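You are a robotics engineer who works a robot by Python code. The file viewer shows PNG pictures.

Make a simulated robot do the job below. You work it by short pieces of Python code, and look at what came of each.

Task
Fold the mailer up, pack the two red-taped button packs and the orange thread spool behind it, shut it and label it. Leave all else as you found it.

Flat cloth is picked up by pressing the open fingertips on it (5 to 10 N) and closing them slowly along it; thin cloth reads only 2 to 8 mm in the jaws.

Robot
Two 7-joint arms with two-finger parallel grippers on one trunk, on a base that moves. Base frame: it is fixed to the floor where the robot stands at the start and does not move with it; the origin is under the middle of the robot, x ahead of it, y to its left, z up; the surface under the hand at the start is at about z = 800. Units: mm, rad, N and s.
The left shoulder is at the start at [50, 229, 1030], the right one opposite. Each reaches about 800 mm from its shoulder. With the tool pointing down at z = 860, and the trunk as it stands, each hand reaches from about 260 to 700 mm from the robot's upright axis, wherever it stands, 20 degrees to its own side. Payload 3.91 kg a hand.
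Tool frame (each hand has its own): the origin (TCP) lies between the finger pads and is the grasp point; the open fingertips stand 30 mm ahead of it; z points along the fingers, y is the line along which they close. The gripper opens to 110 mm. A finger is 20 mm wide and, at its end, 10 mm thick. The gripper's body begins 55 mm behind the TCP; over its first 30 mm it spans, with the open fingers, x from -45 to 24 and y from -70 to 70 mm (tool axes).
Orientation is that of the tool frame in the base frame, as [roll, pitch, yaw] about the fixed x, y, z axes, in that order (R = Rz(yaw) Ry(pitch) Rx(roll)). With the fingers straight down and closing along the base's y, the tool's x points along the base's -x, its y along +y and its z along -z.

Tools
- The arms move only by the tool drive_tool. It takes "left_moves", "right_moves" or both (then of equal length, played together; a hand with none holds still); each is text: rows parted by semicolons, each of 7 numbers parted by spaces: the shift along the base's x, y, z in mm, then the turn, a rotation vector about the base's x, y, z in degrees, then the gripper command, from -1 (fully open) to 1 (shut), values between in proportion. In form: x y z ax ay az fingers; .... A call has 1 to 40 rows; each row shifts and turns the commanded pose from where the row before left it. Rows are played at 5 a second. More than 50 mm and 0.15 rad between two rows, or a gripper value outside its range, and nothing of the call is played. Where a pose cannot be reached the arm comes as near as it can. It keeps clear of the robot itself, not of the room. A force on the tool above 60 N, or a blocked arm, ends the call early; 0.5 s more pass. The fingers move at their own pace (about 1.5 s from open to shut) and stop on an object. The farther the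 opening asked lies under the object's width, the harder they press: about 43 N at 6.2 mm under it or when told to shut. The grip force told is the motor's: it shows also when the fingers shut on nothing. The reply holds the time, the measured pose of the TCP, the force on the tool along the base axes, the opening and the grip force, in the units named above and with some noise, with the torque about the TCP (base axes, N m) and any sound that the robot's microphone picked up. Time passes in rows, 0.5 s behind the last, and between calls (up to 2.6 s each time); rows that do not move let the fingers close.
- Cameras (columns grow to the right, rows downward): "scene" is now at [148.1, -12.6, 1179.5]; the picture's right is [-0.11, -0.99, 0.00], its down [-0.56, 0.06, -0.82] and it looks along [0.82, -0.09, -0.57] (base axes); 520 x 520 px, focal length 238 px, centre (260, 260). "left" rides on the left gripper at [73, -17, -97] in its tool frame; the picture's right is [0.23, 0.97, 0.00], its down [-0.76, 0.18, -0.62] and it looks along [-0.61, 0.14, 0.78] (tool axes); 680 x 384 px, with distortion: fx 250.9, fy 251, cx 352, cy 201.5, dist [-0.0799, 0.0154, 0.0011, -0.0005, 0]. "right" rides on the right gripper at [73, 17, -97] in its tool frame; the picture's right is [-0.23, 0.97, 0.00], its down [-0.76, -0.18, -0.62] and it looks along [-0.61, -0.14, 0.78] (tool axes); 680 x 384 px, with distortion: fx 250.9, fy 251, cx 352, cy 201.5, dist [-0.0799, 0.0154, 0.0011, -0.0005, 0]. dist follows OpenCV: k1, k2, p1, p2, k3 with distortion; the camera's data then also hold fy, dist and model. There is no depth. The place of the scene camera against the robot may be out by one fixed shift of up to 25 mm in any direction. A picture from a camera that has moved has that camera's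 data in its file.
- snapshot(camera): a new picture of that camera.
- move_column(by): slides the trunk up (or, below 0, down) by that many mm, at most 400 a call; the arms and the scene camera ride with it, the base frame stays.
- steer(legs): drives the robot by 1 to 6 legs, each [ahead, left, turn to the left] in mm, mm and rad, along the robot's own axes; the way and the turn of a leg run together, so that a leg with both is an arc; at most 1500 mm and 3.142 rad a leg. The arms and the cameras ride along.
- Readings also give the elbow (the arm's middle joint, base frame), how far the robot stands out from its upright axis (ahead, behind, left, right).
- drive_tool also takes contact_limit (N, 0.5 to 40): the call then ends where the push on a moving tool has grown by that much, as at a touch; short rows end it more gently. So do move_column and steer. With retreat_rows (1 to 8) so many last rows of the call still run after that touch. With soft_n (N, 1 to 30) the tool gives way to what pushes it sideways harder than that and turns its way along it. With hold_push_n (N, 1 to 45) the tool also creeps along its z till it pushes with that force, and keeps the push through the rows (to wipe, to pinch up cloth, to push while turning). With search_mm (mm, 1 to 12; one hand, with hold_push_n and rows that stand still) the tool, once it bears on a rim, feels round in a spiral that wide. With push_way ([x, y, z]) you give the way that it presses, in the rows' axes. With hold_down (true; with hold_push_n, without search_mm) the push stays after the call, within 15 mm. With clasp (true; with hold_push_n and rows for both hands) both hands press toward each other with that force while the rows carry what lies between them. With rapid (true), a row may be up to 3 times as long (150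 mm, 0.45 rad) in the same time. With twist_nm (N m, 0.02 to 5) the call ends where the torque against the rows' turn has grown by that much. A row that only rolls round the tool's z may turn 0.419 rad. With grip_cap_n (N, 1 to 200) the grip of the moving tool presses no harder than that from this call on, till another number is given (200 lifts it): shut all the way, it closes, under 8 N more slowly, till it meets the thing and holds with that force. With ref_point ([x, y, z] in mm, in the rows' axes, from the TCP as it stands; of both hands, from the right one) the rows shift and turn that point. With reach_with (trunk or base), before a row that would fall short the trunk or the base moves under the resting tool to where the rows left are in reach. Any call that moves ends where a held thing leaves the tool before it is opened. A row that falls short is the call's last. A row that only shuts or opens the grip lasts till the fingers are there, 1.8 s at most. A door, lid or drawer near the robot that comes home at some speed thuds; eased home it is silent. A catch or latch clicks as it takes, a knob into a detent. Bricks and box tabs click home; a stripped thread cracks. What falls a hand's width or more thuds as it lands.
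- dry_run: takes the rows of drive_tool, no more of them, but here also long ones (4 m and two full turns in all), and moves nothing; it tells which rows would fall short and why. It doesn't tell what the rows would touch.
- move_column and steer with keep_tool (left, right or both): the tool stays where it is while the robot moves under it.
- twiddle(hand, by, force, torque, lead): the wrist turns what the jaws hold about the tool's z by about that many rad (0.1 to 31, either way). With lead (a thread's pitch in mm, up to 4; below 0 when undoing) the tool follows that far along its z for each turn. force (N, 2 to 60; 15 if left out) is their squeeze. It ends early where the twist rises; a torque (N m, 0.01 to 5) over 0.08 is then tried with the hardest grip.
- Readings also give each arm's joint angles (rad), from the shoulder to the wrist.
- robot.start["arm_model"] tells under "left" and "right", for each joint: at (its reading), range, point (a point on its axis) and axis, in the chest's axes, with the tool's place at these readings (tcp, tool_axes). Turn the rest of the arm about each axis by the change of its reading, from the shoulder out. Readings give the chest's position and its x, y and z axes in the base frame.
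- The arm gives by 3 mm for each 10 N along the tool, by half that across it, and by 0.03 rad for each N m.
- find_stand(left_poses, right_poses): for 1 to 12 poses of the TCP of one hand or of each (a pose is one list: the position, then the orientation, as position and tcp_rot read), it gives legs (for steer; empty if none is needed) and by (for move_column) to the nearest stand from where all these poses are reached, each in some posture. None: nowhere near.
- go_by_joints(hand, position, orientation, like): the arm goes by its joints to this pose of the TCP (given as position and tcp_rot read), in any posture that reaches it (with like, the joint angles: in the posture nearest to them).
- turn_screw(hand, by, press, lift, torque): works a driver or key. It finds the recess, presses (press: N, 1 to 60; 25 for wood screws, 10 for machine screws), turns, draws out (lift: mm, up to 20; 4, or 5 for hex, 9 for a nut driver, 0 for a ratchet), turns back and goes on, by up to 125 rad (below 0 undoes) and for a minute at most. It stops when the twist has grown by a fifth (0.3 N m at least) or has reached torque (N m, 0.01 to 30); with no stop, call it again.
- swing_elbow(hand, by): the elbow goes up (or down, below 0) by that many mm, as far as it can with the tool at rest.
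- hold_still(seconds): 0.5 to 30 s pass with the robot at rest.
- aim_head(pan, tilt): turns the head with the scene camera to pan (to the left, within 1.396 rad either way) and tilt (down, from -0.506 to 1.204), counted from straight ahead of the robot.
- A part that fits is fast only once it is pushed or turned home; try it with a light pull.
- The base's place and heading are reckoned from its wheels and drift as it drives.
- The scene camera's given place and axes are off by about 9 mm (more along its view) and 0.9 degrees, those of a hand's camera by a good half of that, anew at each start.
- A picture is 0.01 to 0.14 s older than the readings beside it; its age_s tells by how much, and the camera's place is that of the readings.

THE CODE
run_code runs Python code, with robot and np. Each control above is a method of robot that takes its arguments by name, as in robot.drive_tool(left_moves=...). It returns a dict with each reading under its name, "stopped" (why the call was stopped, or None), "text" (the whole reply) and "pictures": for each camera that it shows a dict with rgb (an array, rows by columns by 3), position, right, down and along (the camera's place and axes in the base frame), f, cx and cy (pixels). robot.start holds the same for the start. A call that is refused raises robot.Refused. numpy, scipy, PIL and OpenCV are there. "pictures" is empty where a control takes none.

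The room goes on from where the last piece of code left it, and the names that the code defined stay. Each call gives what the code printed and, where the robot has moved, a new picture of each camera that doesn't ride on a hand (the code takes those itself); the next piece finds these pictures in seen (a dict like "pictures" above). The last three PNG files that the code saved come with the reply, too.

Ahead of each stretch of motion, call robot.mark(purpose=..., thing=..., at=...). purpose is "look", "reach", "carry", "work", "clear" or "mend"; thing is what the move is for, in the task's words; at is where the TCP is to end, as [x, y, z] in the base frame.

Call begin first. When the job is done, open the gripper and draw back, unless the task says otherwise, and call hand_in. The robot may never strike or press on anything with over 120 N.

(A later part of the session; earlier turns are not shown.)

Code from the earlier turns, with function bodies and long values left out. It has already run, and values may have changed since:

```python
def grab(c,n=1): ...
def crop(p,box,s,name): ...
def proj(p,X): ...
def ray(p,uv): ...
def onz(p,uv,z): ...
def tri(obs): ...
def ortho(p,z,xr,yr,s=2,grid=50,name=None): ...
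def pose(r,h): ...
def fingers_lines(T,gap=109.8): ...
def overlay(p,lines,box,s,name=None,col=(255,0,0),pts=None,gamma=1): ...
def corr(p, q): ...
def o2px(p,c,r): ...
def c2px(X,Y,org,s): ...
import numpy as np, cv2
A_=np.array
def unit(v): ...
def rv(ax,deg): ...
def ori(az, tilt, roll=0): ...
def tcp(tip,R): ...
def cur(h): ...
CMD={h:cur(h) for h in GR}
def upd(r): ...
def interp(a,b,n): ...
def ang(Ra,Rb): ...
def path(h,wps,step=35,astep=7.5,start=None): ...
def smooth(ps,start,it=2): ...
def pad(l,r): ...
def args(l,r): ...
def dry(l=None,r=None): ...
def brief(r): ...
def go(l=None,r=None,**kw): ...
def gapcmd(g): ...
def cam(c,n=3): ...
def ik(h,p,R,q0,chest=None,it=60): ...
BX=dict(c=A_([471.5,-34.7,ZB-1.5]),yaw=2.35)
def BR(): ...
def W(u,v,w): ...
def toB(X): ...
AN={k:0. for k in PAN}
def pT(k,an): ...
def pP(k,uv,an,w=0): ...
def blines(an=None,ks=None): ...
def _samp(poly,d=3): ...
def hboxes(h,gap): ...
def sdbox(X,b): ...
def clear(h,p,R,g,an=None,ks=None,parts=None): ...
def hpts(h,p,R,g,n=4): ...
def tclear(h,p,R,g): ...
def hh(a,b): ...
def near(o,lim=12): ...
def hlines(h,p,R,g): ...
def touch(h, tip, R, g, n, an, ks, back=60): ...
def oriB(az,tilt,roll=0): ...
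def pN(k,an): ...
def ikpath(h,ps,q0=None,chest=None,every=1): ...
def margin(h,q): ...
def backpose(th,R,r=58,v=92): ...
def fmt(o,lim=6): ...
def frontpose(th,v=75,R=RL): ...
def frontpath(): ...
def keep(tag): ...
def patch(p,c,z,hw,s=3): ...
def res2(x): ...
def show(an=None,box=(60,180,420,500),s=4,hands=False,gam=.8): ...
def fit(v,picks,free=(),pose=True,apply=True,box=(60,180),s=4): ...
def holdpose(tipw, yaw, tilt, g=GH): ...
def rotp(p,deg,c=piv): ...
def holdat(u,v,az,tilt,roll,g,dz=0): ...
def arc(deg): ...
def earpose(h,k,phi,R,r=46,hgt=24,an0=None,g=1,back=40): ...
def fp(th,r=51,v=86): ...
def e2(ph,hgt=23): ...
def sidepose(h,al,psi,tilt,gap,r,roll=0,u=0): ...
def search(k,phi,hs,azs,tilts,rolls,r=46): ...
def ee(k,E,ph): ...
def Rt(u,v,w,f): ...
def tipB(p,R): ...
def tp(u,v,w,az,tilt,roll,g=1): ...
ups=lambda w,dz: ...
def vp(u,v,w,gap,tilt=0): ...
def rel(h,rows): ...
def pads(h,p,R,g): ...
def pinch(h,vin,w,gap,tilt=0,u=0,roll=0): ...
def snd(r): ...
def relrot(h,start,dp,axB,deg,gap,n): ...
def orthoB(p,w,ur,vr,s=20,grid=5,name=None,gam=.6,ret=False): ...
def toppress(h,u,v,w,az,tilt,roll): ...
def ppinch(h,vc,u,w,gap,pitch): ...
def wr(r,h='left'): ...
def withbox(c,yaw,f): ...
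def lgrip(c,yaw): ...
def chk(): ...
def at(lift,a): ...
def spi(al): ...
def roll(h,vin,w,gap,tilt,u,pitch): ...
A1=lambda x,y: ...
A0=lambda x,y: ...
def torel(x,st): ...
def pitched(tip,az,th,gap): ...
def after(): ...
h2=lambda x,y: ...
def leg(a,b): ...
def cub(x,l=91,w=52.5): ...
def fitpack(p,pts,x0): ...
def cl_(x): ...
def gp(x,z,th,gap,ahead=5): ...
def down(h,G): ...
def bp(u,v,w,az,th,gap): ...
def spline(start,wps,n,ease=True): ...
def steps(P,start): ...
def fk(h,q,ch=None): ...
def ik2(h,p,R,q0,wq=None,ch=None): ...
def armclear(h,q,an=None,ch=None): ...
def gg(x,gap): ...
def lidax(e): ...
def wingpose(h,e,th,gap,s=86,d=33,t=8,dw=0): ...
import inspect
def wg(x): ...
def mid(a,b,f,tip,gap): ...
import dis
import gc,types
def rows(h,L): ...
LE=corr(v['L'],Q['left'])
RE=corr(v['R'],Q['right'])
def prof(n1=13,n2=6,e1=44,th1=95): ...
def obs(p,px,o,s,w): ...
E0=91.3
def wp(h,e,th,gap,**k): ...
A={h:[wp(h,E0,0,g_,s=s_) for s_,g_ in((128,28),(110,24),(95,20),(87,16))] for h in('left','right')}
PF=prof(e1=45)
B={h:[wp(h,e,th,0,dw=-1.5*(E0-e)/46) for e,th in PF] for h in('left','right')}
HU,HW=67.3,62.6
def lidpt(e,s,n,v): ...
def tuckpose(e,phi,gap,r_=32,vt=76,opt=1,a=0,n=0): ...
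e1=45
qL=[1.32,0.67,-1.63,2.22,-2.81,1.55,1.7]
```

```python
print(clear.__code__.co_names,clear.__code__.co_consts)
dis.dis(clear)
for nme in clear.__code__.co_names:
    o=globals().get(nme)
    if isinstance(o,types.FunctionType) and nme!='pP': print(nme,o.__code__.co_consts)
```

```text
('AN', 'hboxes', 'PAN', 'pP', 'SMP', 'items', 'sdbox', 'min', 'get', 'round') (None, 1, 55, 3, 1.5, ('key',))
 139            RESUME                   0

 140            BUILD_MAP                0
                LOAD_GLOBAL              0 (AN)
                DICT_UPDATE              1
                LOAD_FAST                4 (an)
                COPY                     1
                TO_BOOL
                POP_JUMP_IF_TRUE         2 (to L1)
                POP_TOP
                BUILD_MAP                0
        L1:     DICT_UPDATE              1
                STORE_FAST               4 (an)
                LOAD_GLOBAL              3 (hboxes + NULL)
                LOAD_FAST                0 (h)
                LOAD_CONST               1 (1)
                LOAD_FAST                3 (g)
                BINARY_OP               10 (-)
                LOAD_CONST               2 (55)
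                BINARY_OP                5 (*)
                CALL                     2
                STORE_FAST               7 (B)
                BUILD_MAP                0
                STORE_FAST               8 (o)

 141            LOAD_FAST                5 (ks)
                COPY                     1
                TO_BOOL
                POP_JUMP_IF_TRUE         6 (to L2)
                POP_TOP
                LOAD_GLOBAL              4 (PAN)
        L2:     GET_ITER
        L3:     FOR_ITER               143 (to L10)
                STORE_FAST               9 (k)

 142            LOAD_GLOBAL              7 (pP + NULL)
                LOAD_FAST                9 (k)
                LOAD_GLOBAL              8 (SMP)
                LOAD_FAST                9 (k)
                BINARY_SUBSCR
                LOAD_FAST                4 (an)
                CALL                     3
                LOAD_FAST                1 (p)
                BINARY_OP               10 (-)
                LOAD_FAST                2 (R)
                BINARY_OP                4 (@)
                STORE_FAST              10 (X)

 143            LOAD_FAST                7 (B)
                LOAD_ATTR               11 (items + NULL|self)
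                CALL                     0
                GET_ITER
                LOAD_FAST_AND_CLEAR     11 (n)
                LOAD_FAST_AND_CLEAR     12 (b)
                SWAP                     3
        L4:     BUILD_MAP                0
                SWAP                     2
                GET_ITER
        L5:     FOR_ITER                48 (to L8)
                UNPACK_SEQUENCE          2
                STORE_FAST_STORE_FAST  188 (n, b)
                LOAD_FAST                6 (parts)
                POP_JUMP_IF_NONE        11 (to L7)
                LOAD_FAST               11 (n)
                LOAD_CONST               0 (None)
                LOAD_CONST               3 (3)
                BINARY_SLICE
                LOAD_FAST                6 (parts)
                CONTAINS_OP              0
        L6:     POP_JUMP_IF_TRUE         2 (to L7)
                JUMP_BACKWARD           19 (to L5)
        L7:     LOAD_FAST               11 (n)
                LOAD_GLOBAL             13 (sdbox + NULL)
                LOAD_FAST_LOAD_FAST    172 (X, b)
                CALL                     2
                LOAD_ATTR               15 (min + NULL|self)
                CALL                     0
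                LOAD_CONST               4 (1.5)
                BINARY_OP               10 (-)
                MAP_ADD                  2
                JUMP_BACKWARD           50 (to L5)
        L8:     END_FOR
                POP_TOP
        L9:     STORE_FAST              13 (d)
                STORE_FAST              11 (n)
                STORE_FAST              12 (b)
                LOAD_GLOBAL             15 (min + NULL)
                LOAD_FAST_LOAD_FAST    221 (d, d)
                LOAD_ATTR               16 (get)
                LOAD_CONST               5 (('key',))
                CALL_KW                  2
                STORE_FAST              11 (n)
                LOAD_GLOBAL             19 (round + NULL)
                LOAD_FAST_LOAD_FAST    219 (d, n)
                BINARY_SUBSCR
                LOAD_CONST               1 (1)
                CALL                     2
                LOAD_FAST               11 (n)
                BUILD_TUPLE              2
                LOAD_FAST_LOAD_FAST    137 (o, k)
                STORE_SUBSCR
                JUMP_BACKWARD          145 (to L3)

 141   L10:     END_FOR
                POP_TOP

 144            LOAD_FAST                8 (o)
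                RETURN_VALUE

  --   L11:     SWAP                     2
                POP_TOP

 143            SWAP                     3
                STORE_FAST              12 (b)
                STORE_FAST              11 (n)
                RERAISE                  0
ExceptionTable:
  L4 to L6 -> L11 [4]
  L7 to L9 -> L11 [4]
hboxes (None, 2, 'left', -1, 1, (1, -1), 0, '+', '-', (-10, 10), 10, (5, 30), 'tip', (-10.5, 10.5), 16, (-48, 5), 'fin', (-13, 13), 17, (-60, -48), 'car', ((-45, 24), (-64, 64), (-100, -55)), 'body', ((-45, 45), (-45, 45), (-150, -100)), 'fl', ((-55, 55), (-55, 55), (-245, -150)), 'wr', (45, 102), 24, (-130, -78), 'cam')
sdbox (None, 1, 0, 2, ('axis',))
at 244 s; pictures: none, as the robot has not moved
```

```python
for h in('left','right'):
    for p in A[h]: print(h,fmt(clear(h,*p),12))
    for (e,th),p in list(zip(PF,B[h]))[::3]:
        an={**AN,'lid':90-e,'wingL':th,'wingR':th}
        print(h,round(e),round(th),fmt(clear(h,p[0],p[1],.96,an),15))
for phi in(0,45,70,80,90):
    p=tuckpose(e1,phi,0,opt=-1);an={**AN,'lid':90-e1,'wingL':88,'wingR':88,'tuck':phi}
    print(phi,fmt(clear('left',p[0],p[1],.96,an),20))
```

```text
left {}
left {'wingL': (9.0, 'tip-')}
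left {'wingL': (7.0, 'tip-')}
left {'wingL': (5.0, 'fin-')}
left 91 7 {'tuck': (14.6, 'cam'), 'wingL': (-1.8, 'fin-')}
left 91 29 {'tuck': (14.4, 'cam'), 'wingL': (-1.4, 'fin-')}
left 91 51 {'wingL': (-0.9, 'fin-')}
left 86 73 {'wingL': (-0.6, 'tip+')}
left 75 95 {'wingL': (-1.1, 'fin+')}
left 61 95 {'wingL': (-1.2, 'fin+')}
left 45 95 {'wingL': (-1.3, 'fin+')}
right {}
right {'wingR': (9.0, 'tip+')}
right {'wingR': (7.0, 'tip+')}
right {'wingR': (5.0, 'fin+')}
right 91 7 {'tuck': (14.6, 'cam'), 'wingR': (-1.8, 'fin+')}
right 91 29 {'tuck': (14.4, 'cam'), 'wingR': (-1.4, 'fin+')}
right 91 51 {'wingR': (-0.9, 'fin+')}
right 86 73 {'wingR': (-0.6, 'tip-')}
right 75 95 {'wingR': (-1.1, 'fin-')}
right 61 95 {'wingR': (-1.2, 'fin-')}
right 45 95 {'wingR': (-1.3, 'fin-')}
0 {'tuck': (-2.1, 'tip+')}
45 {'tuck': (-1.8, 'tip+'), 'wingL': (17.5, 'fin-')}
70 {'tuck': (-1.3, 'tip+'), 'wingL': (6.5, 'fin-')}
80 {'tuck': (-1.1, 'tip+'), 'wingL': (3.0, 'fin-')}
90 {'tuck': (-0.9, 'tip+'), 'wingL': (2.0, 'tip-')}
at 244 s; pictures: none, as the robot has not moved
```

```python
robot.mark(purpose='reach',thing="mailer lid's side flaps",at=[float(x) for x in A['left'][-1][0]])
r=go(l=A['left'],r=A['right']);snd(r)
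print(tipB(*cur('left')[:2]),tipB(*cur('right')[:2]),tipB(*A['left'][-1][:2]))
v=show(AN,(80,140,440,500),3)
```

```text
t 245.0 stopped: None | left joints allow a turn about the tool's z of: [2.094, -4.014] / right joints allow a turn about the tool's z of: [3.84, -2.094]
  left [637.  -74.6 981.7] err [3.2 1.5 1.7] 0.4deg F [0.2, 0.1, -0.1] gap 15.9 0.2 q [1.682, 0.428, -1.6, 1.058, -1.365, 1.574, -0.929]
  right [ 591.5 -341.7  979.9] err [-1.2 -0.6 -0.1] 0.1deg F [0.2, -0.4, -1.1] gap 16.3 0.1 q [1.555, 0.347, -1.342, 1.047, -1.574, 1.684, -0.864]
extra: []
[ 71.7 132.  150.5] [  67.7 -130.7  148.7] [ 68.8 129.9 148.8]
at 245 s; pictures: scene, a.png, b.png, c.png
```

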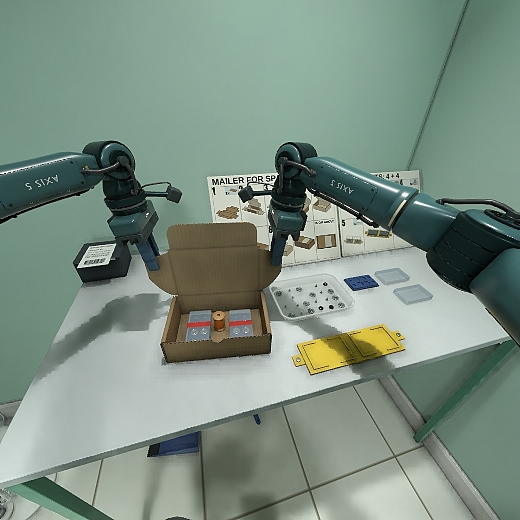

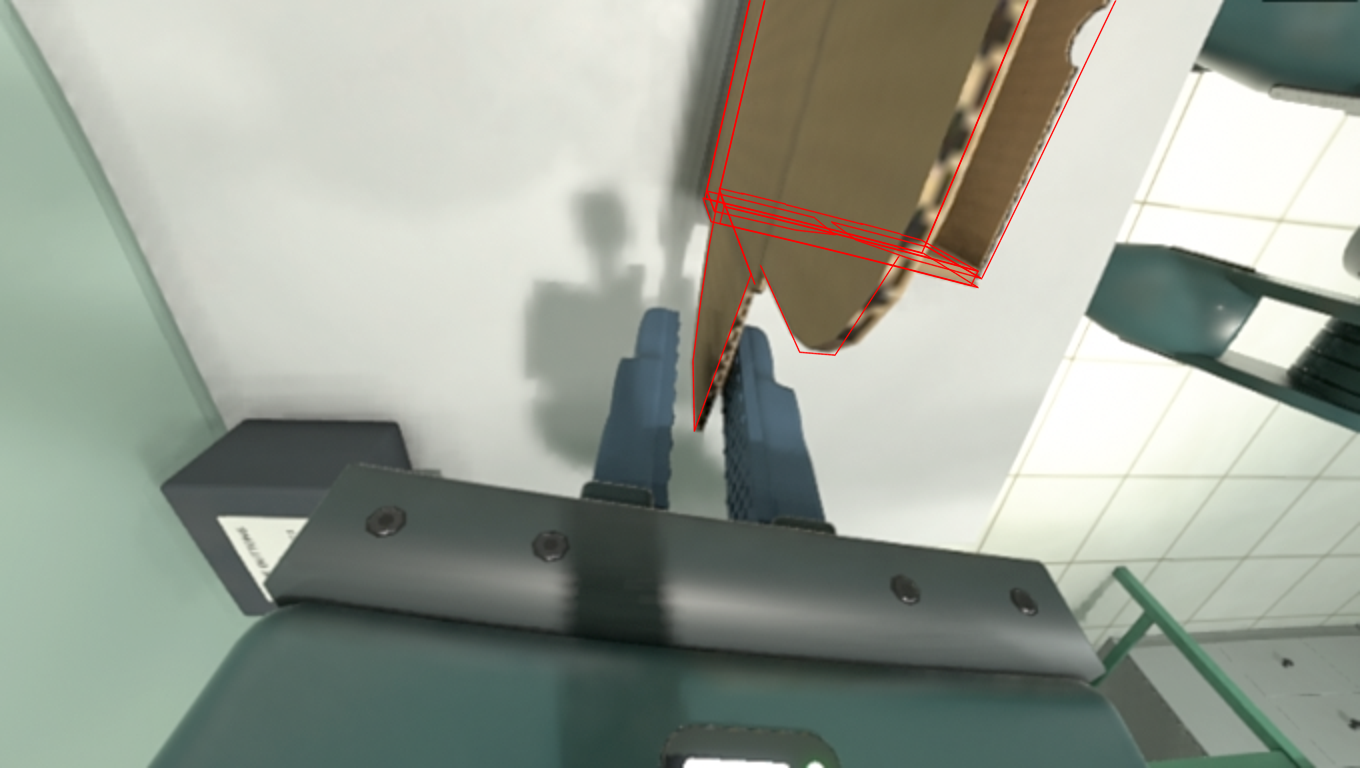

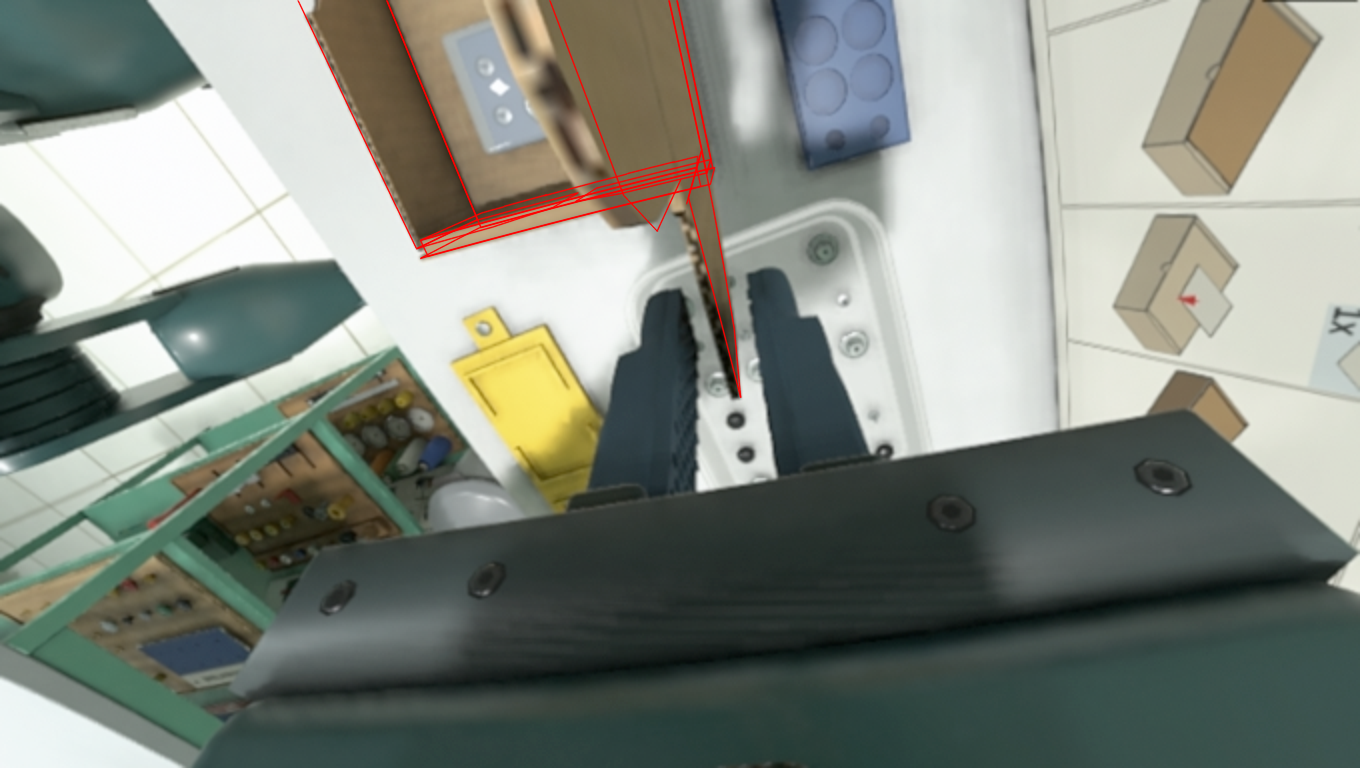

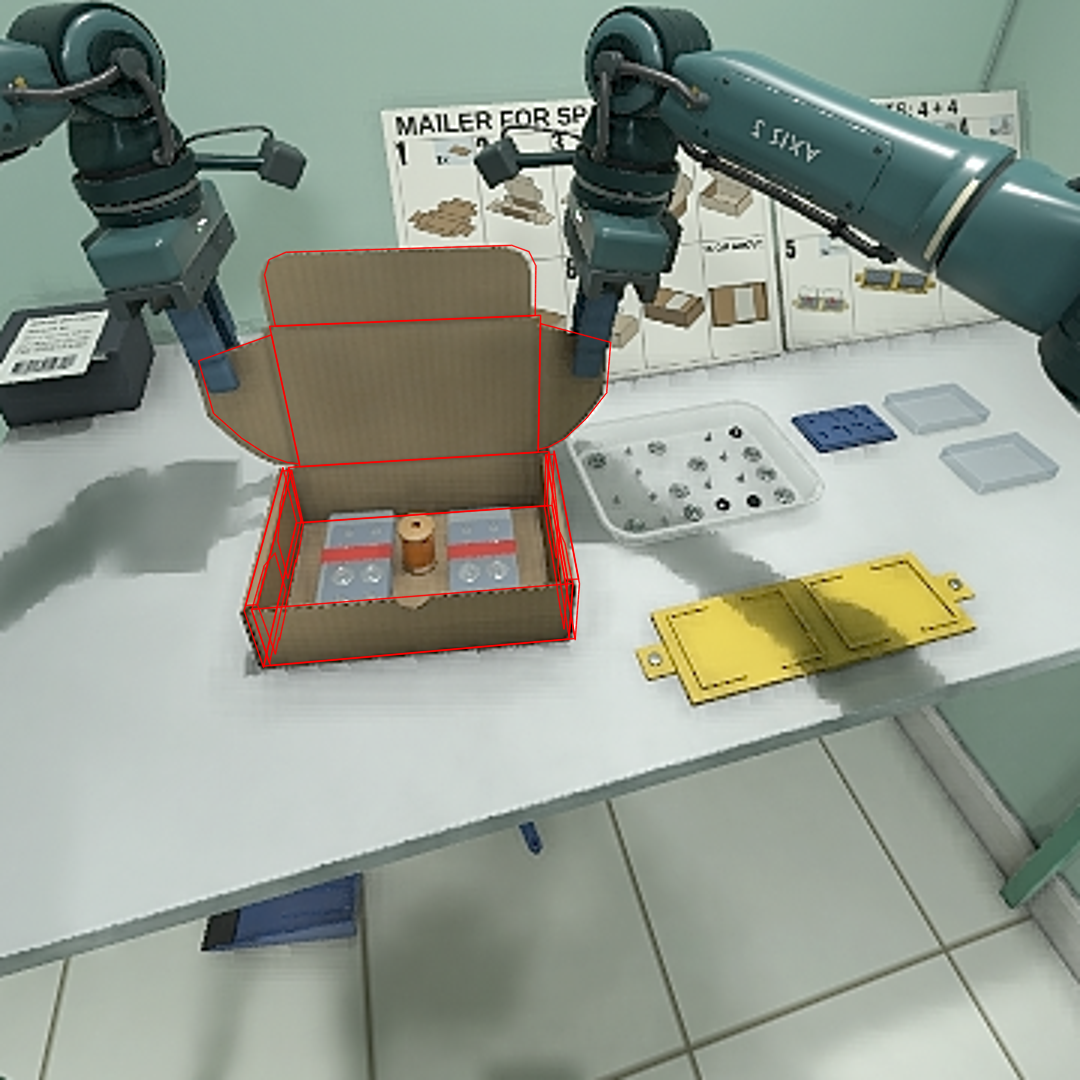

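```python
CMD['left']=(CMD['left'][0]+A_([2.7,.9,2.2]),CMD['left'][1]);CMD['right']=(CMD['right'][0]+A_([-.8,-.4,0]),CMD['right'][1])
C={h:[wp(h,E0,0,0,s=86.5),wp(h,E0,0,0),wp(h,E0,0,0),wp(h,E0,0,0)] for h in('left','right')}
robot.mark(purpose='reach',thing="mailer lid's side flaps",at=[float(x) for x in C['left'][-1][0]])
r=go(l=C['left'],r=C['right'],grip_cap_n=22);snd(r)
print(tipB(*cur('left')[:2]),tipB(*cur('right')[:2]),tipB(*C['left'][-1][:2]))
v=show(AN,(80,140,440,500),3)
```

```text
t 246.7 stopped: None | left joints allow a turn about the tool's z of: [2.094, -4.014] / right joints allow a turn about the tool's z of: [3.84, -2.094]
  left [635.3 -75.5 981.1] err [1.1 0.7 1.3] 0.3deg F [0.1, -0.1, 0.7] gap 2.2 22.7 q [1.682, 0.435, -1.6, 1.079, -1.368, 1.569, -0.915]
  right [ 592.5 -340.6  979.2] err [-0.6  0.6 -0.6] 0.2deg F [-0.5, 1.2, -0.3] gap 2.2 22.4 q [1.555, 0.342, -1.344, 1.038, -1.576, 1.684, -0.867]
extra: []
[ 70.2 130.9 149.9] [  68.5 -129.4  148. ] [ 69.3 129.9 148.6]
at 247 s; pictures: scene, a.png, b.png, c.png
```

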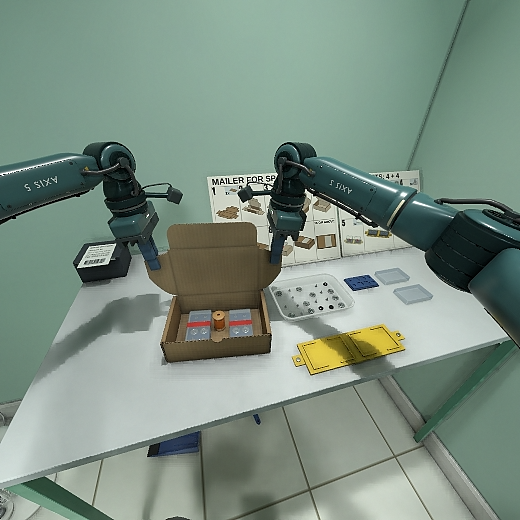

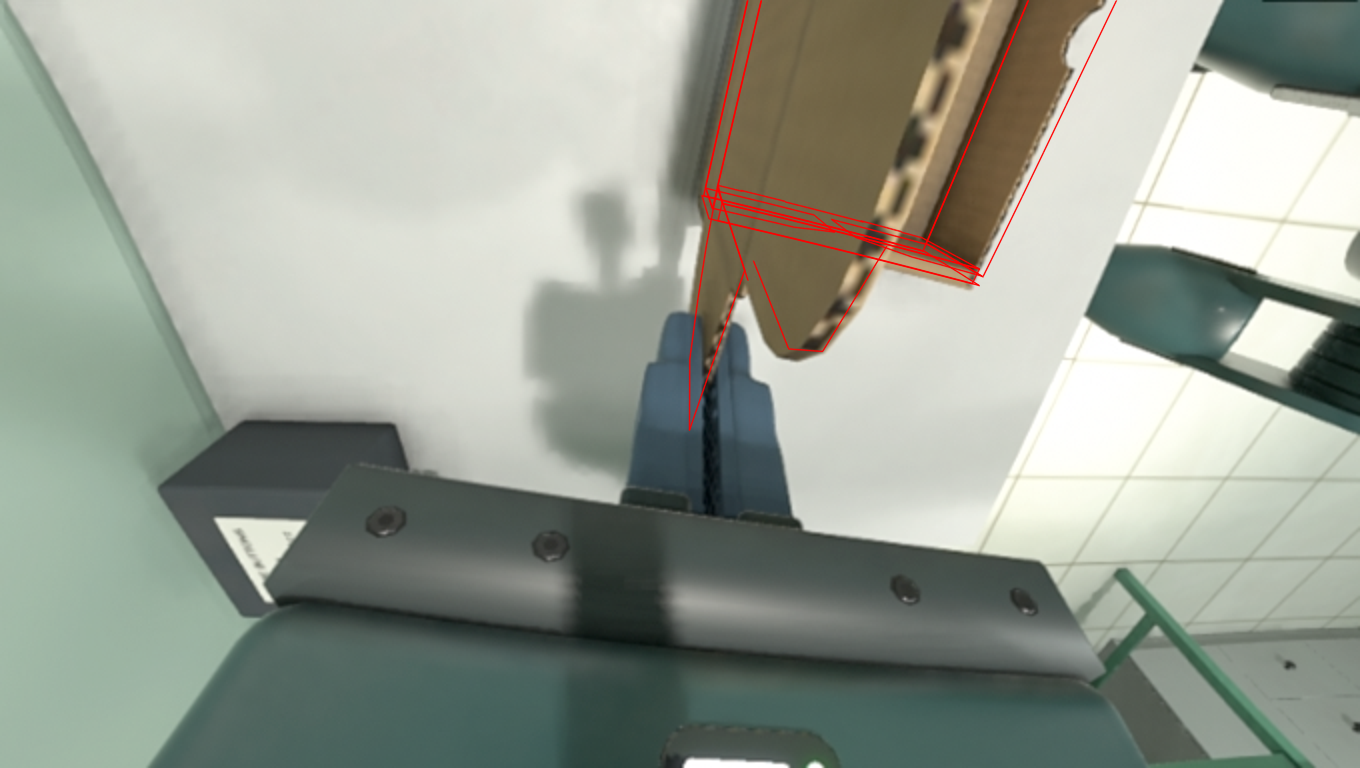

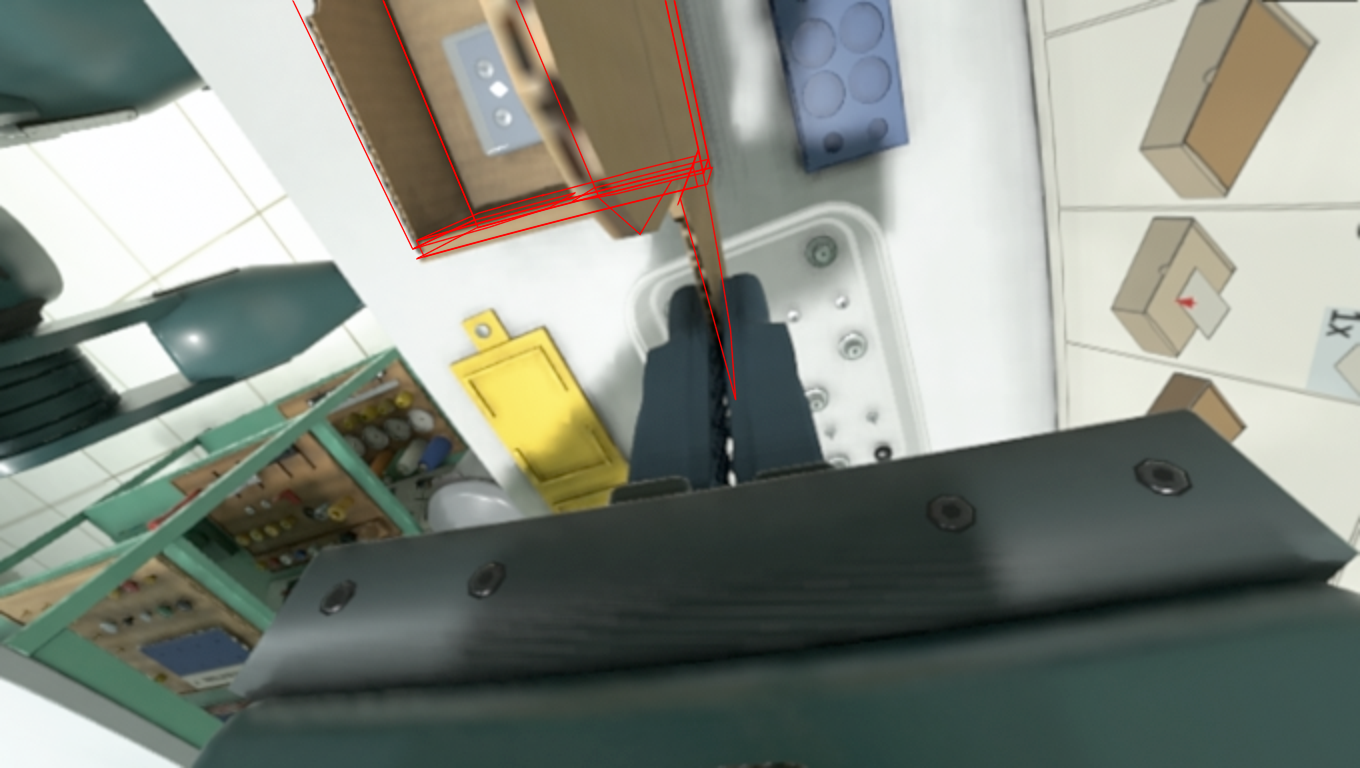

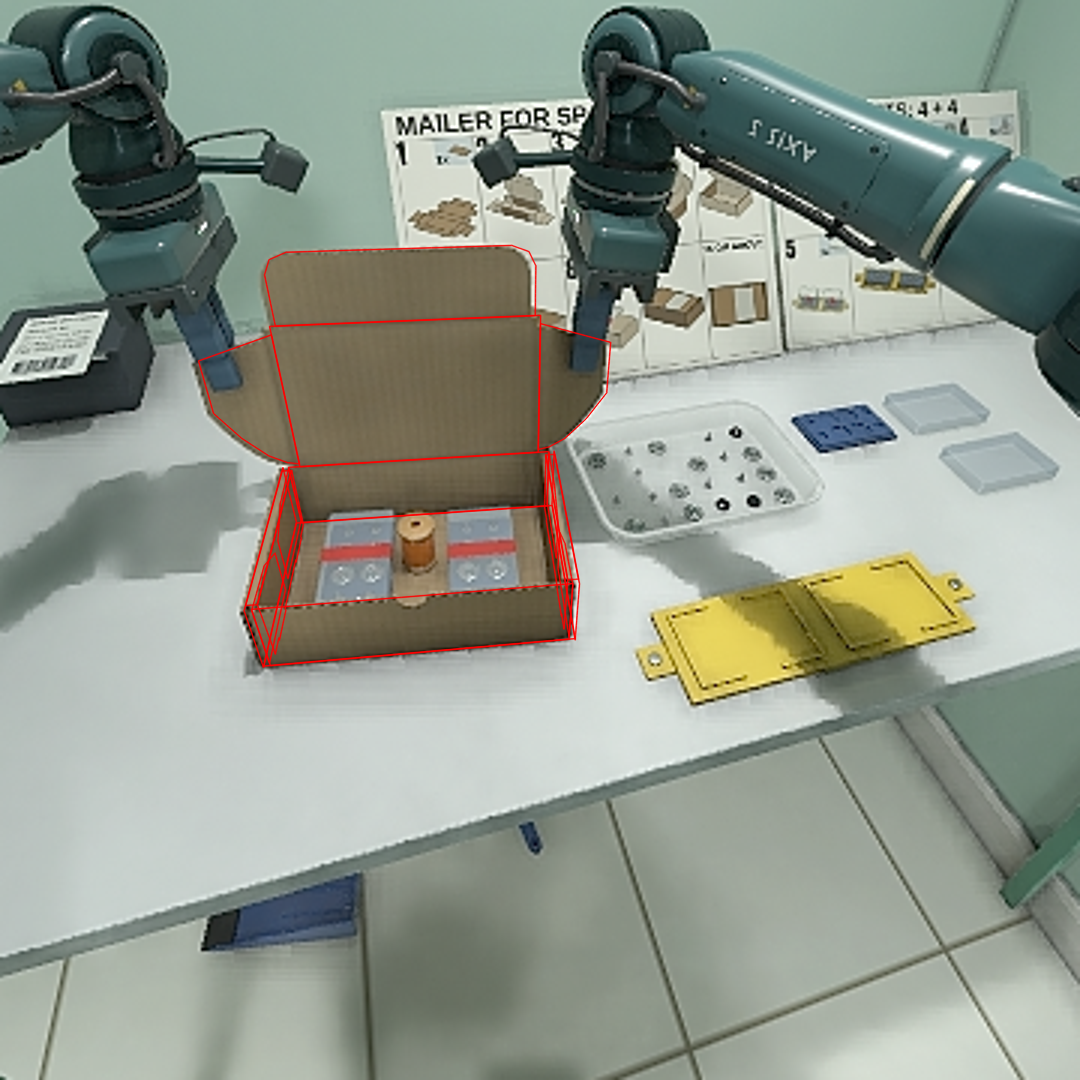

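```python
robot.mark(purpose='work',thing="mailer lid's side flaps",at=[float(x) for x in B['left'][13][0]])
r=go(l=B['left'][:14],r=B['right'][:14]);snd(r);wr(r,'left');wr(r,'right')
e,th=PF[13];AN.update(lid=90-e,wingL=th,wingR=th)
print(tipB(*cur('left')[:2]),tipB(*cur('right')[:2]),tipB(*B['left'][13][:2]))
v=show(AN,(80,140,440,500),3)
```

```text
t 249.9 stopped: None | left joints allow a turn about the tool's z of: [4.538, -1.571] / right joints allow a turn about the tool's z of: [1.92, -4.538]
  left [ 553.  -104.7  961.2] err [ 0.4 -0.3  1.6] 0.2deg F [-0.1, 2.3, 2.9] gap 2.3 21.9 q [1.819, 0.585, -1.82, 1.883, -1.883, 1.295, 1.463]
  right [ 522.  -290.5  959.7] err [-1.9 -1.   0.1] 0.5deg F [0.5, -1.1, 2.7] gap 2.2 22.5 q [1.487, 0.503, -1.431, 1.845, -2.084, 1.573, 1.396]
extra: []
left F box [-0.5  2.3  2.9] T box [ 0.14 -0.09  0.01] TCP [ -6.   93.5 159.7] contact u,v ~ None
right F box [ 0.7 -1.   2.7] T box [-0.   -0.05  0.04] TCP [ -8.1 -94.9 158.2] contact u,v ~ None
[  7.8  93.8 133.1] [  5.8 -95.2 131.7] [  7.3  94.  131.4]
at 250 s; pictures: scene, a.png, b.png, c.png
```

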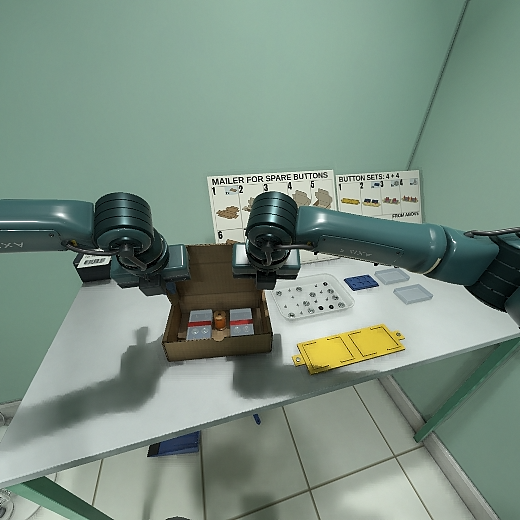

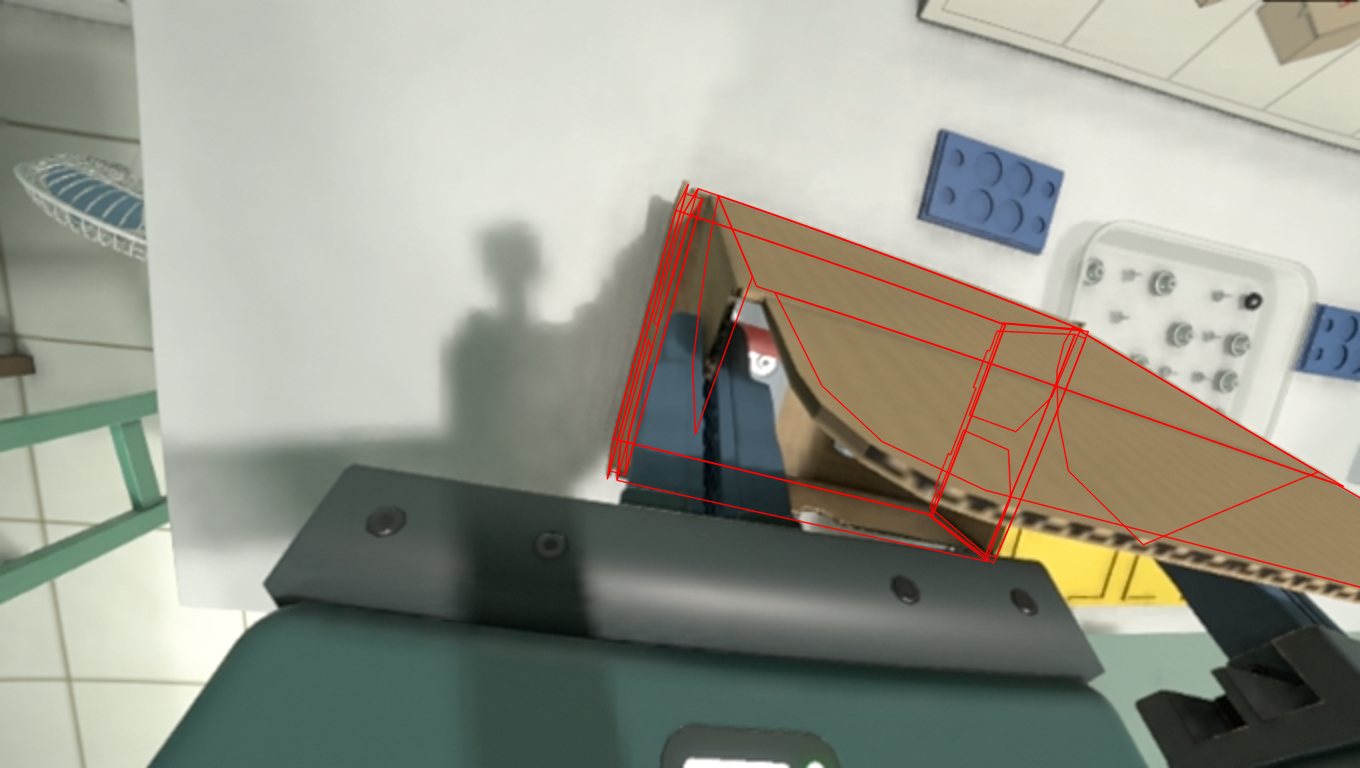

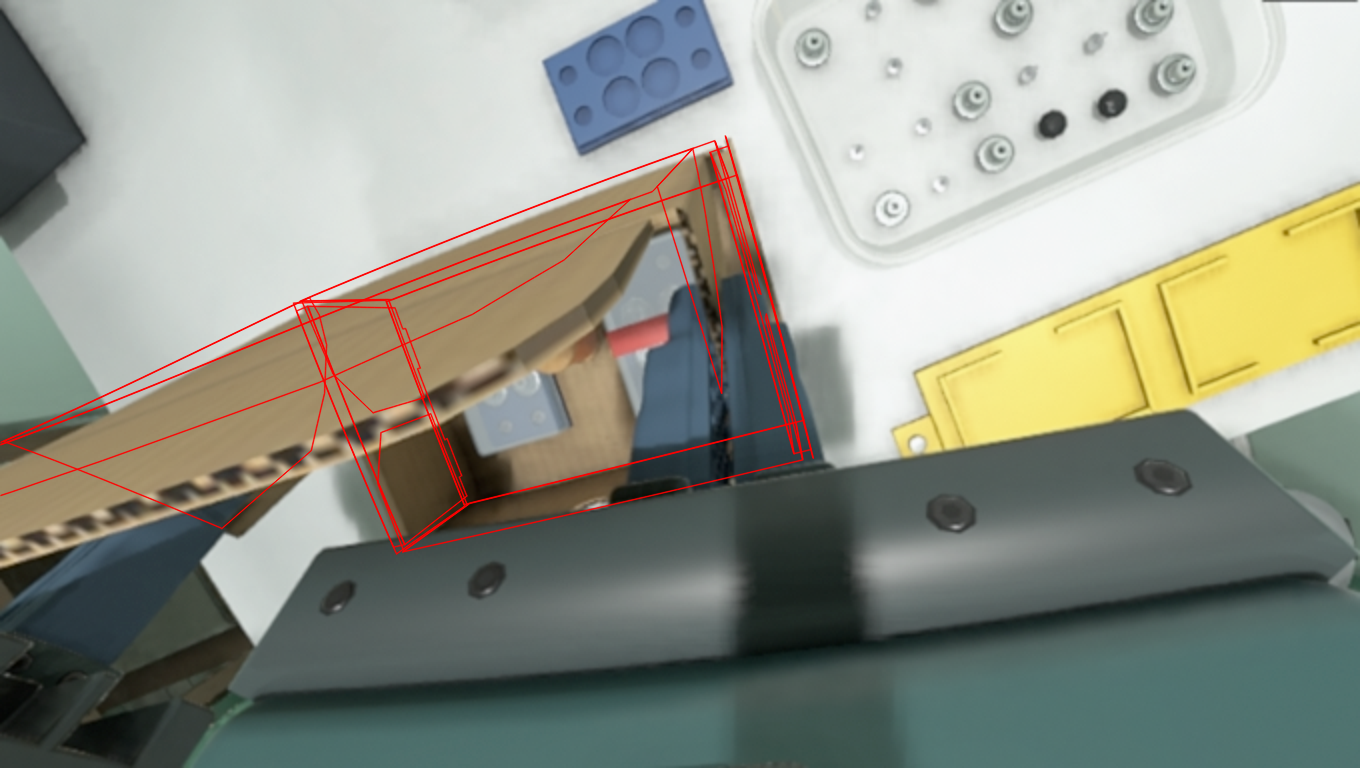

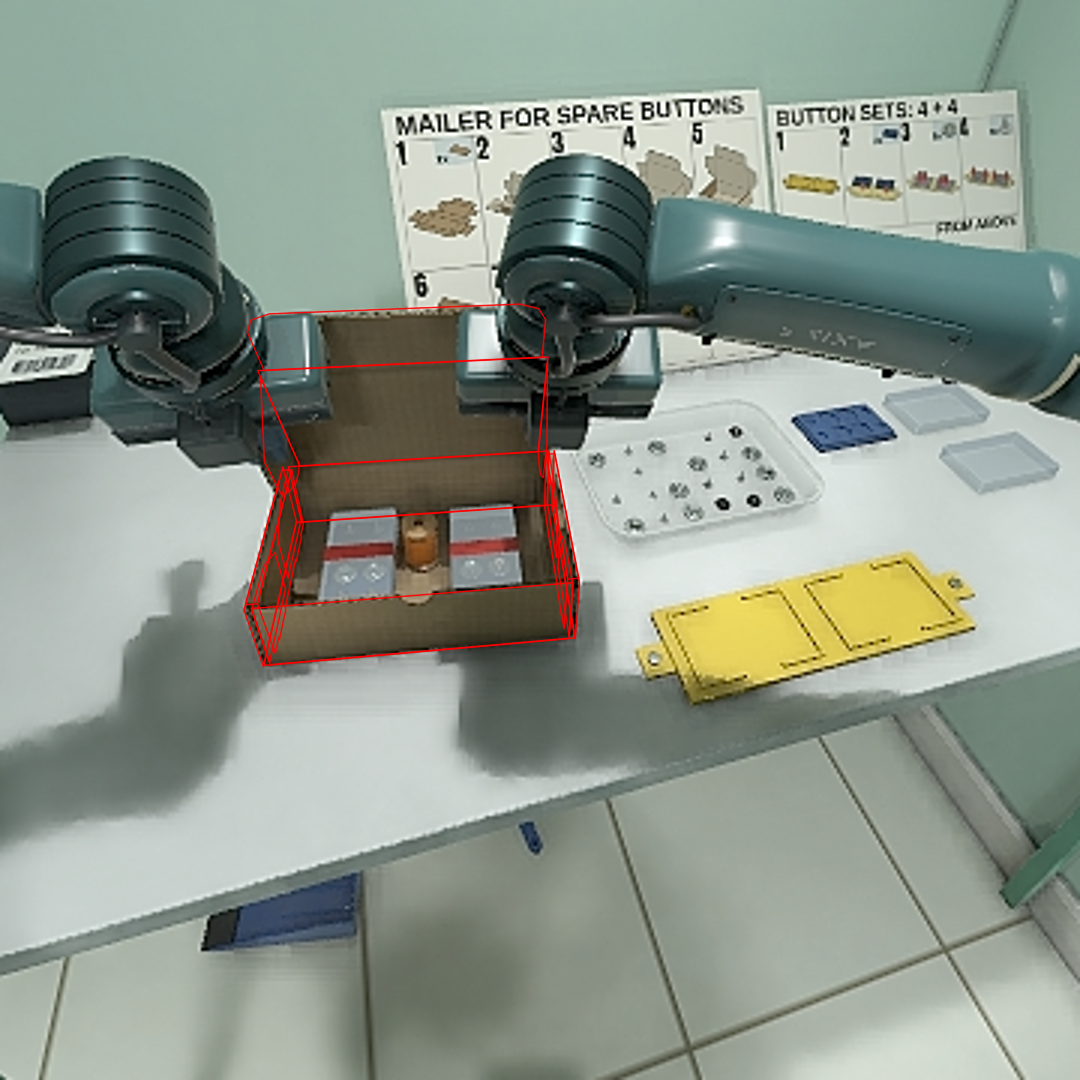

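```python
robot.mark(purpose='work',thing="mailer lid",at=[float(x) for x in B['left'][-1][0]])
r=go(l=B['left'][14:],r=B['right'][14:]);snd(r);wr(r,'left');wr(r,'right')
e,th=PF[-1];AN.update(lid=90-e,wingL=th,wingR=th)
print(tipB(*cur('left')[:2]),tipB(*cur('right')[:2]),tipB(*B['left'][-1][:2]),r['chest position'])
v=show(AN,(80,140,440,500),3)
```

```text
t 251.2 stopped: None | left joints allow a turn about the tool's z of: [5.411, -1.396] / right joints allow a turn about the tool's z of: [1.396, -5.585]
  left [ 518.6 -100.5  919.7] err [ 0.4 -1.4  2.3] 0.8deg F [2.8, 1.8, 4.7] gap 2.3 22.2 q [1.679, 0.593, -2.004, 2.206, -2.67, 1.421, 1.979]
  right [ 489.1 -285.7  917.9] err [-0.4 -1.5  0.5] 0.6deg F [-1.1, -1.8, 0.0] gap 2.3 22.5 q [1.351, 0.555, -1.665, 2.155, -2.775, 1.578, 1.742]
extra: []
left F box [2.5 2.2 4.7] T box [-0.01 -0.21  0.03] TCP [-40.6  92.3 118.2] contact u,v ~ None
right F box [-0.8 -1.9  0. ] T box [ 0.07 -0.14  0.08] TCP [-41.4 -95.2 116.4] contact u,v ~ None
[-16.5  92.8 100.4] [-17.2 -95.5  98.6] [-17.3  94.   97.9] [32.3, -135.9, 1118.7]
at 251 s; pictures: scene, a.png, b.png, c.png
```

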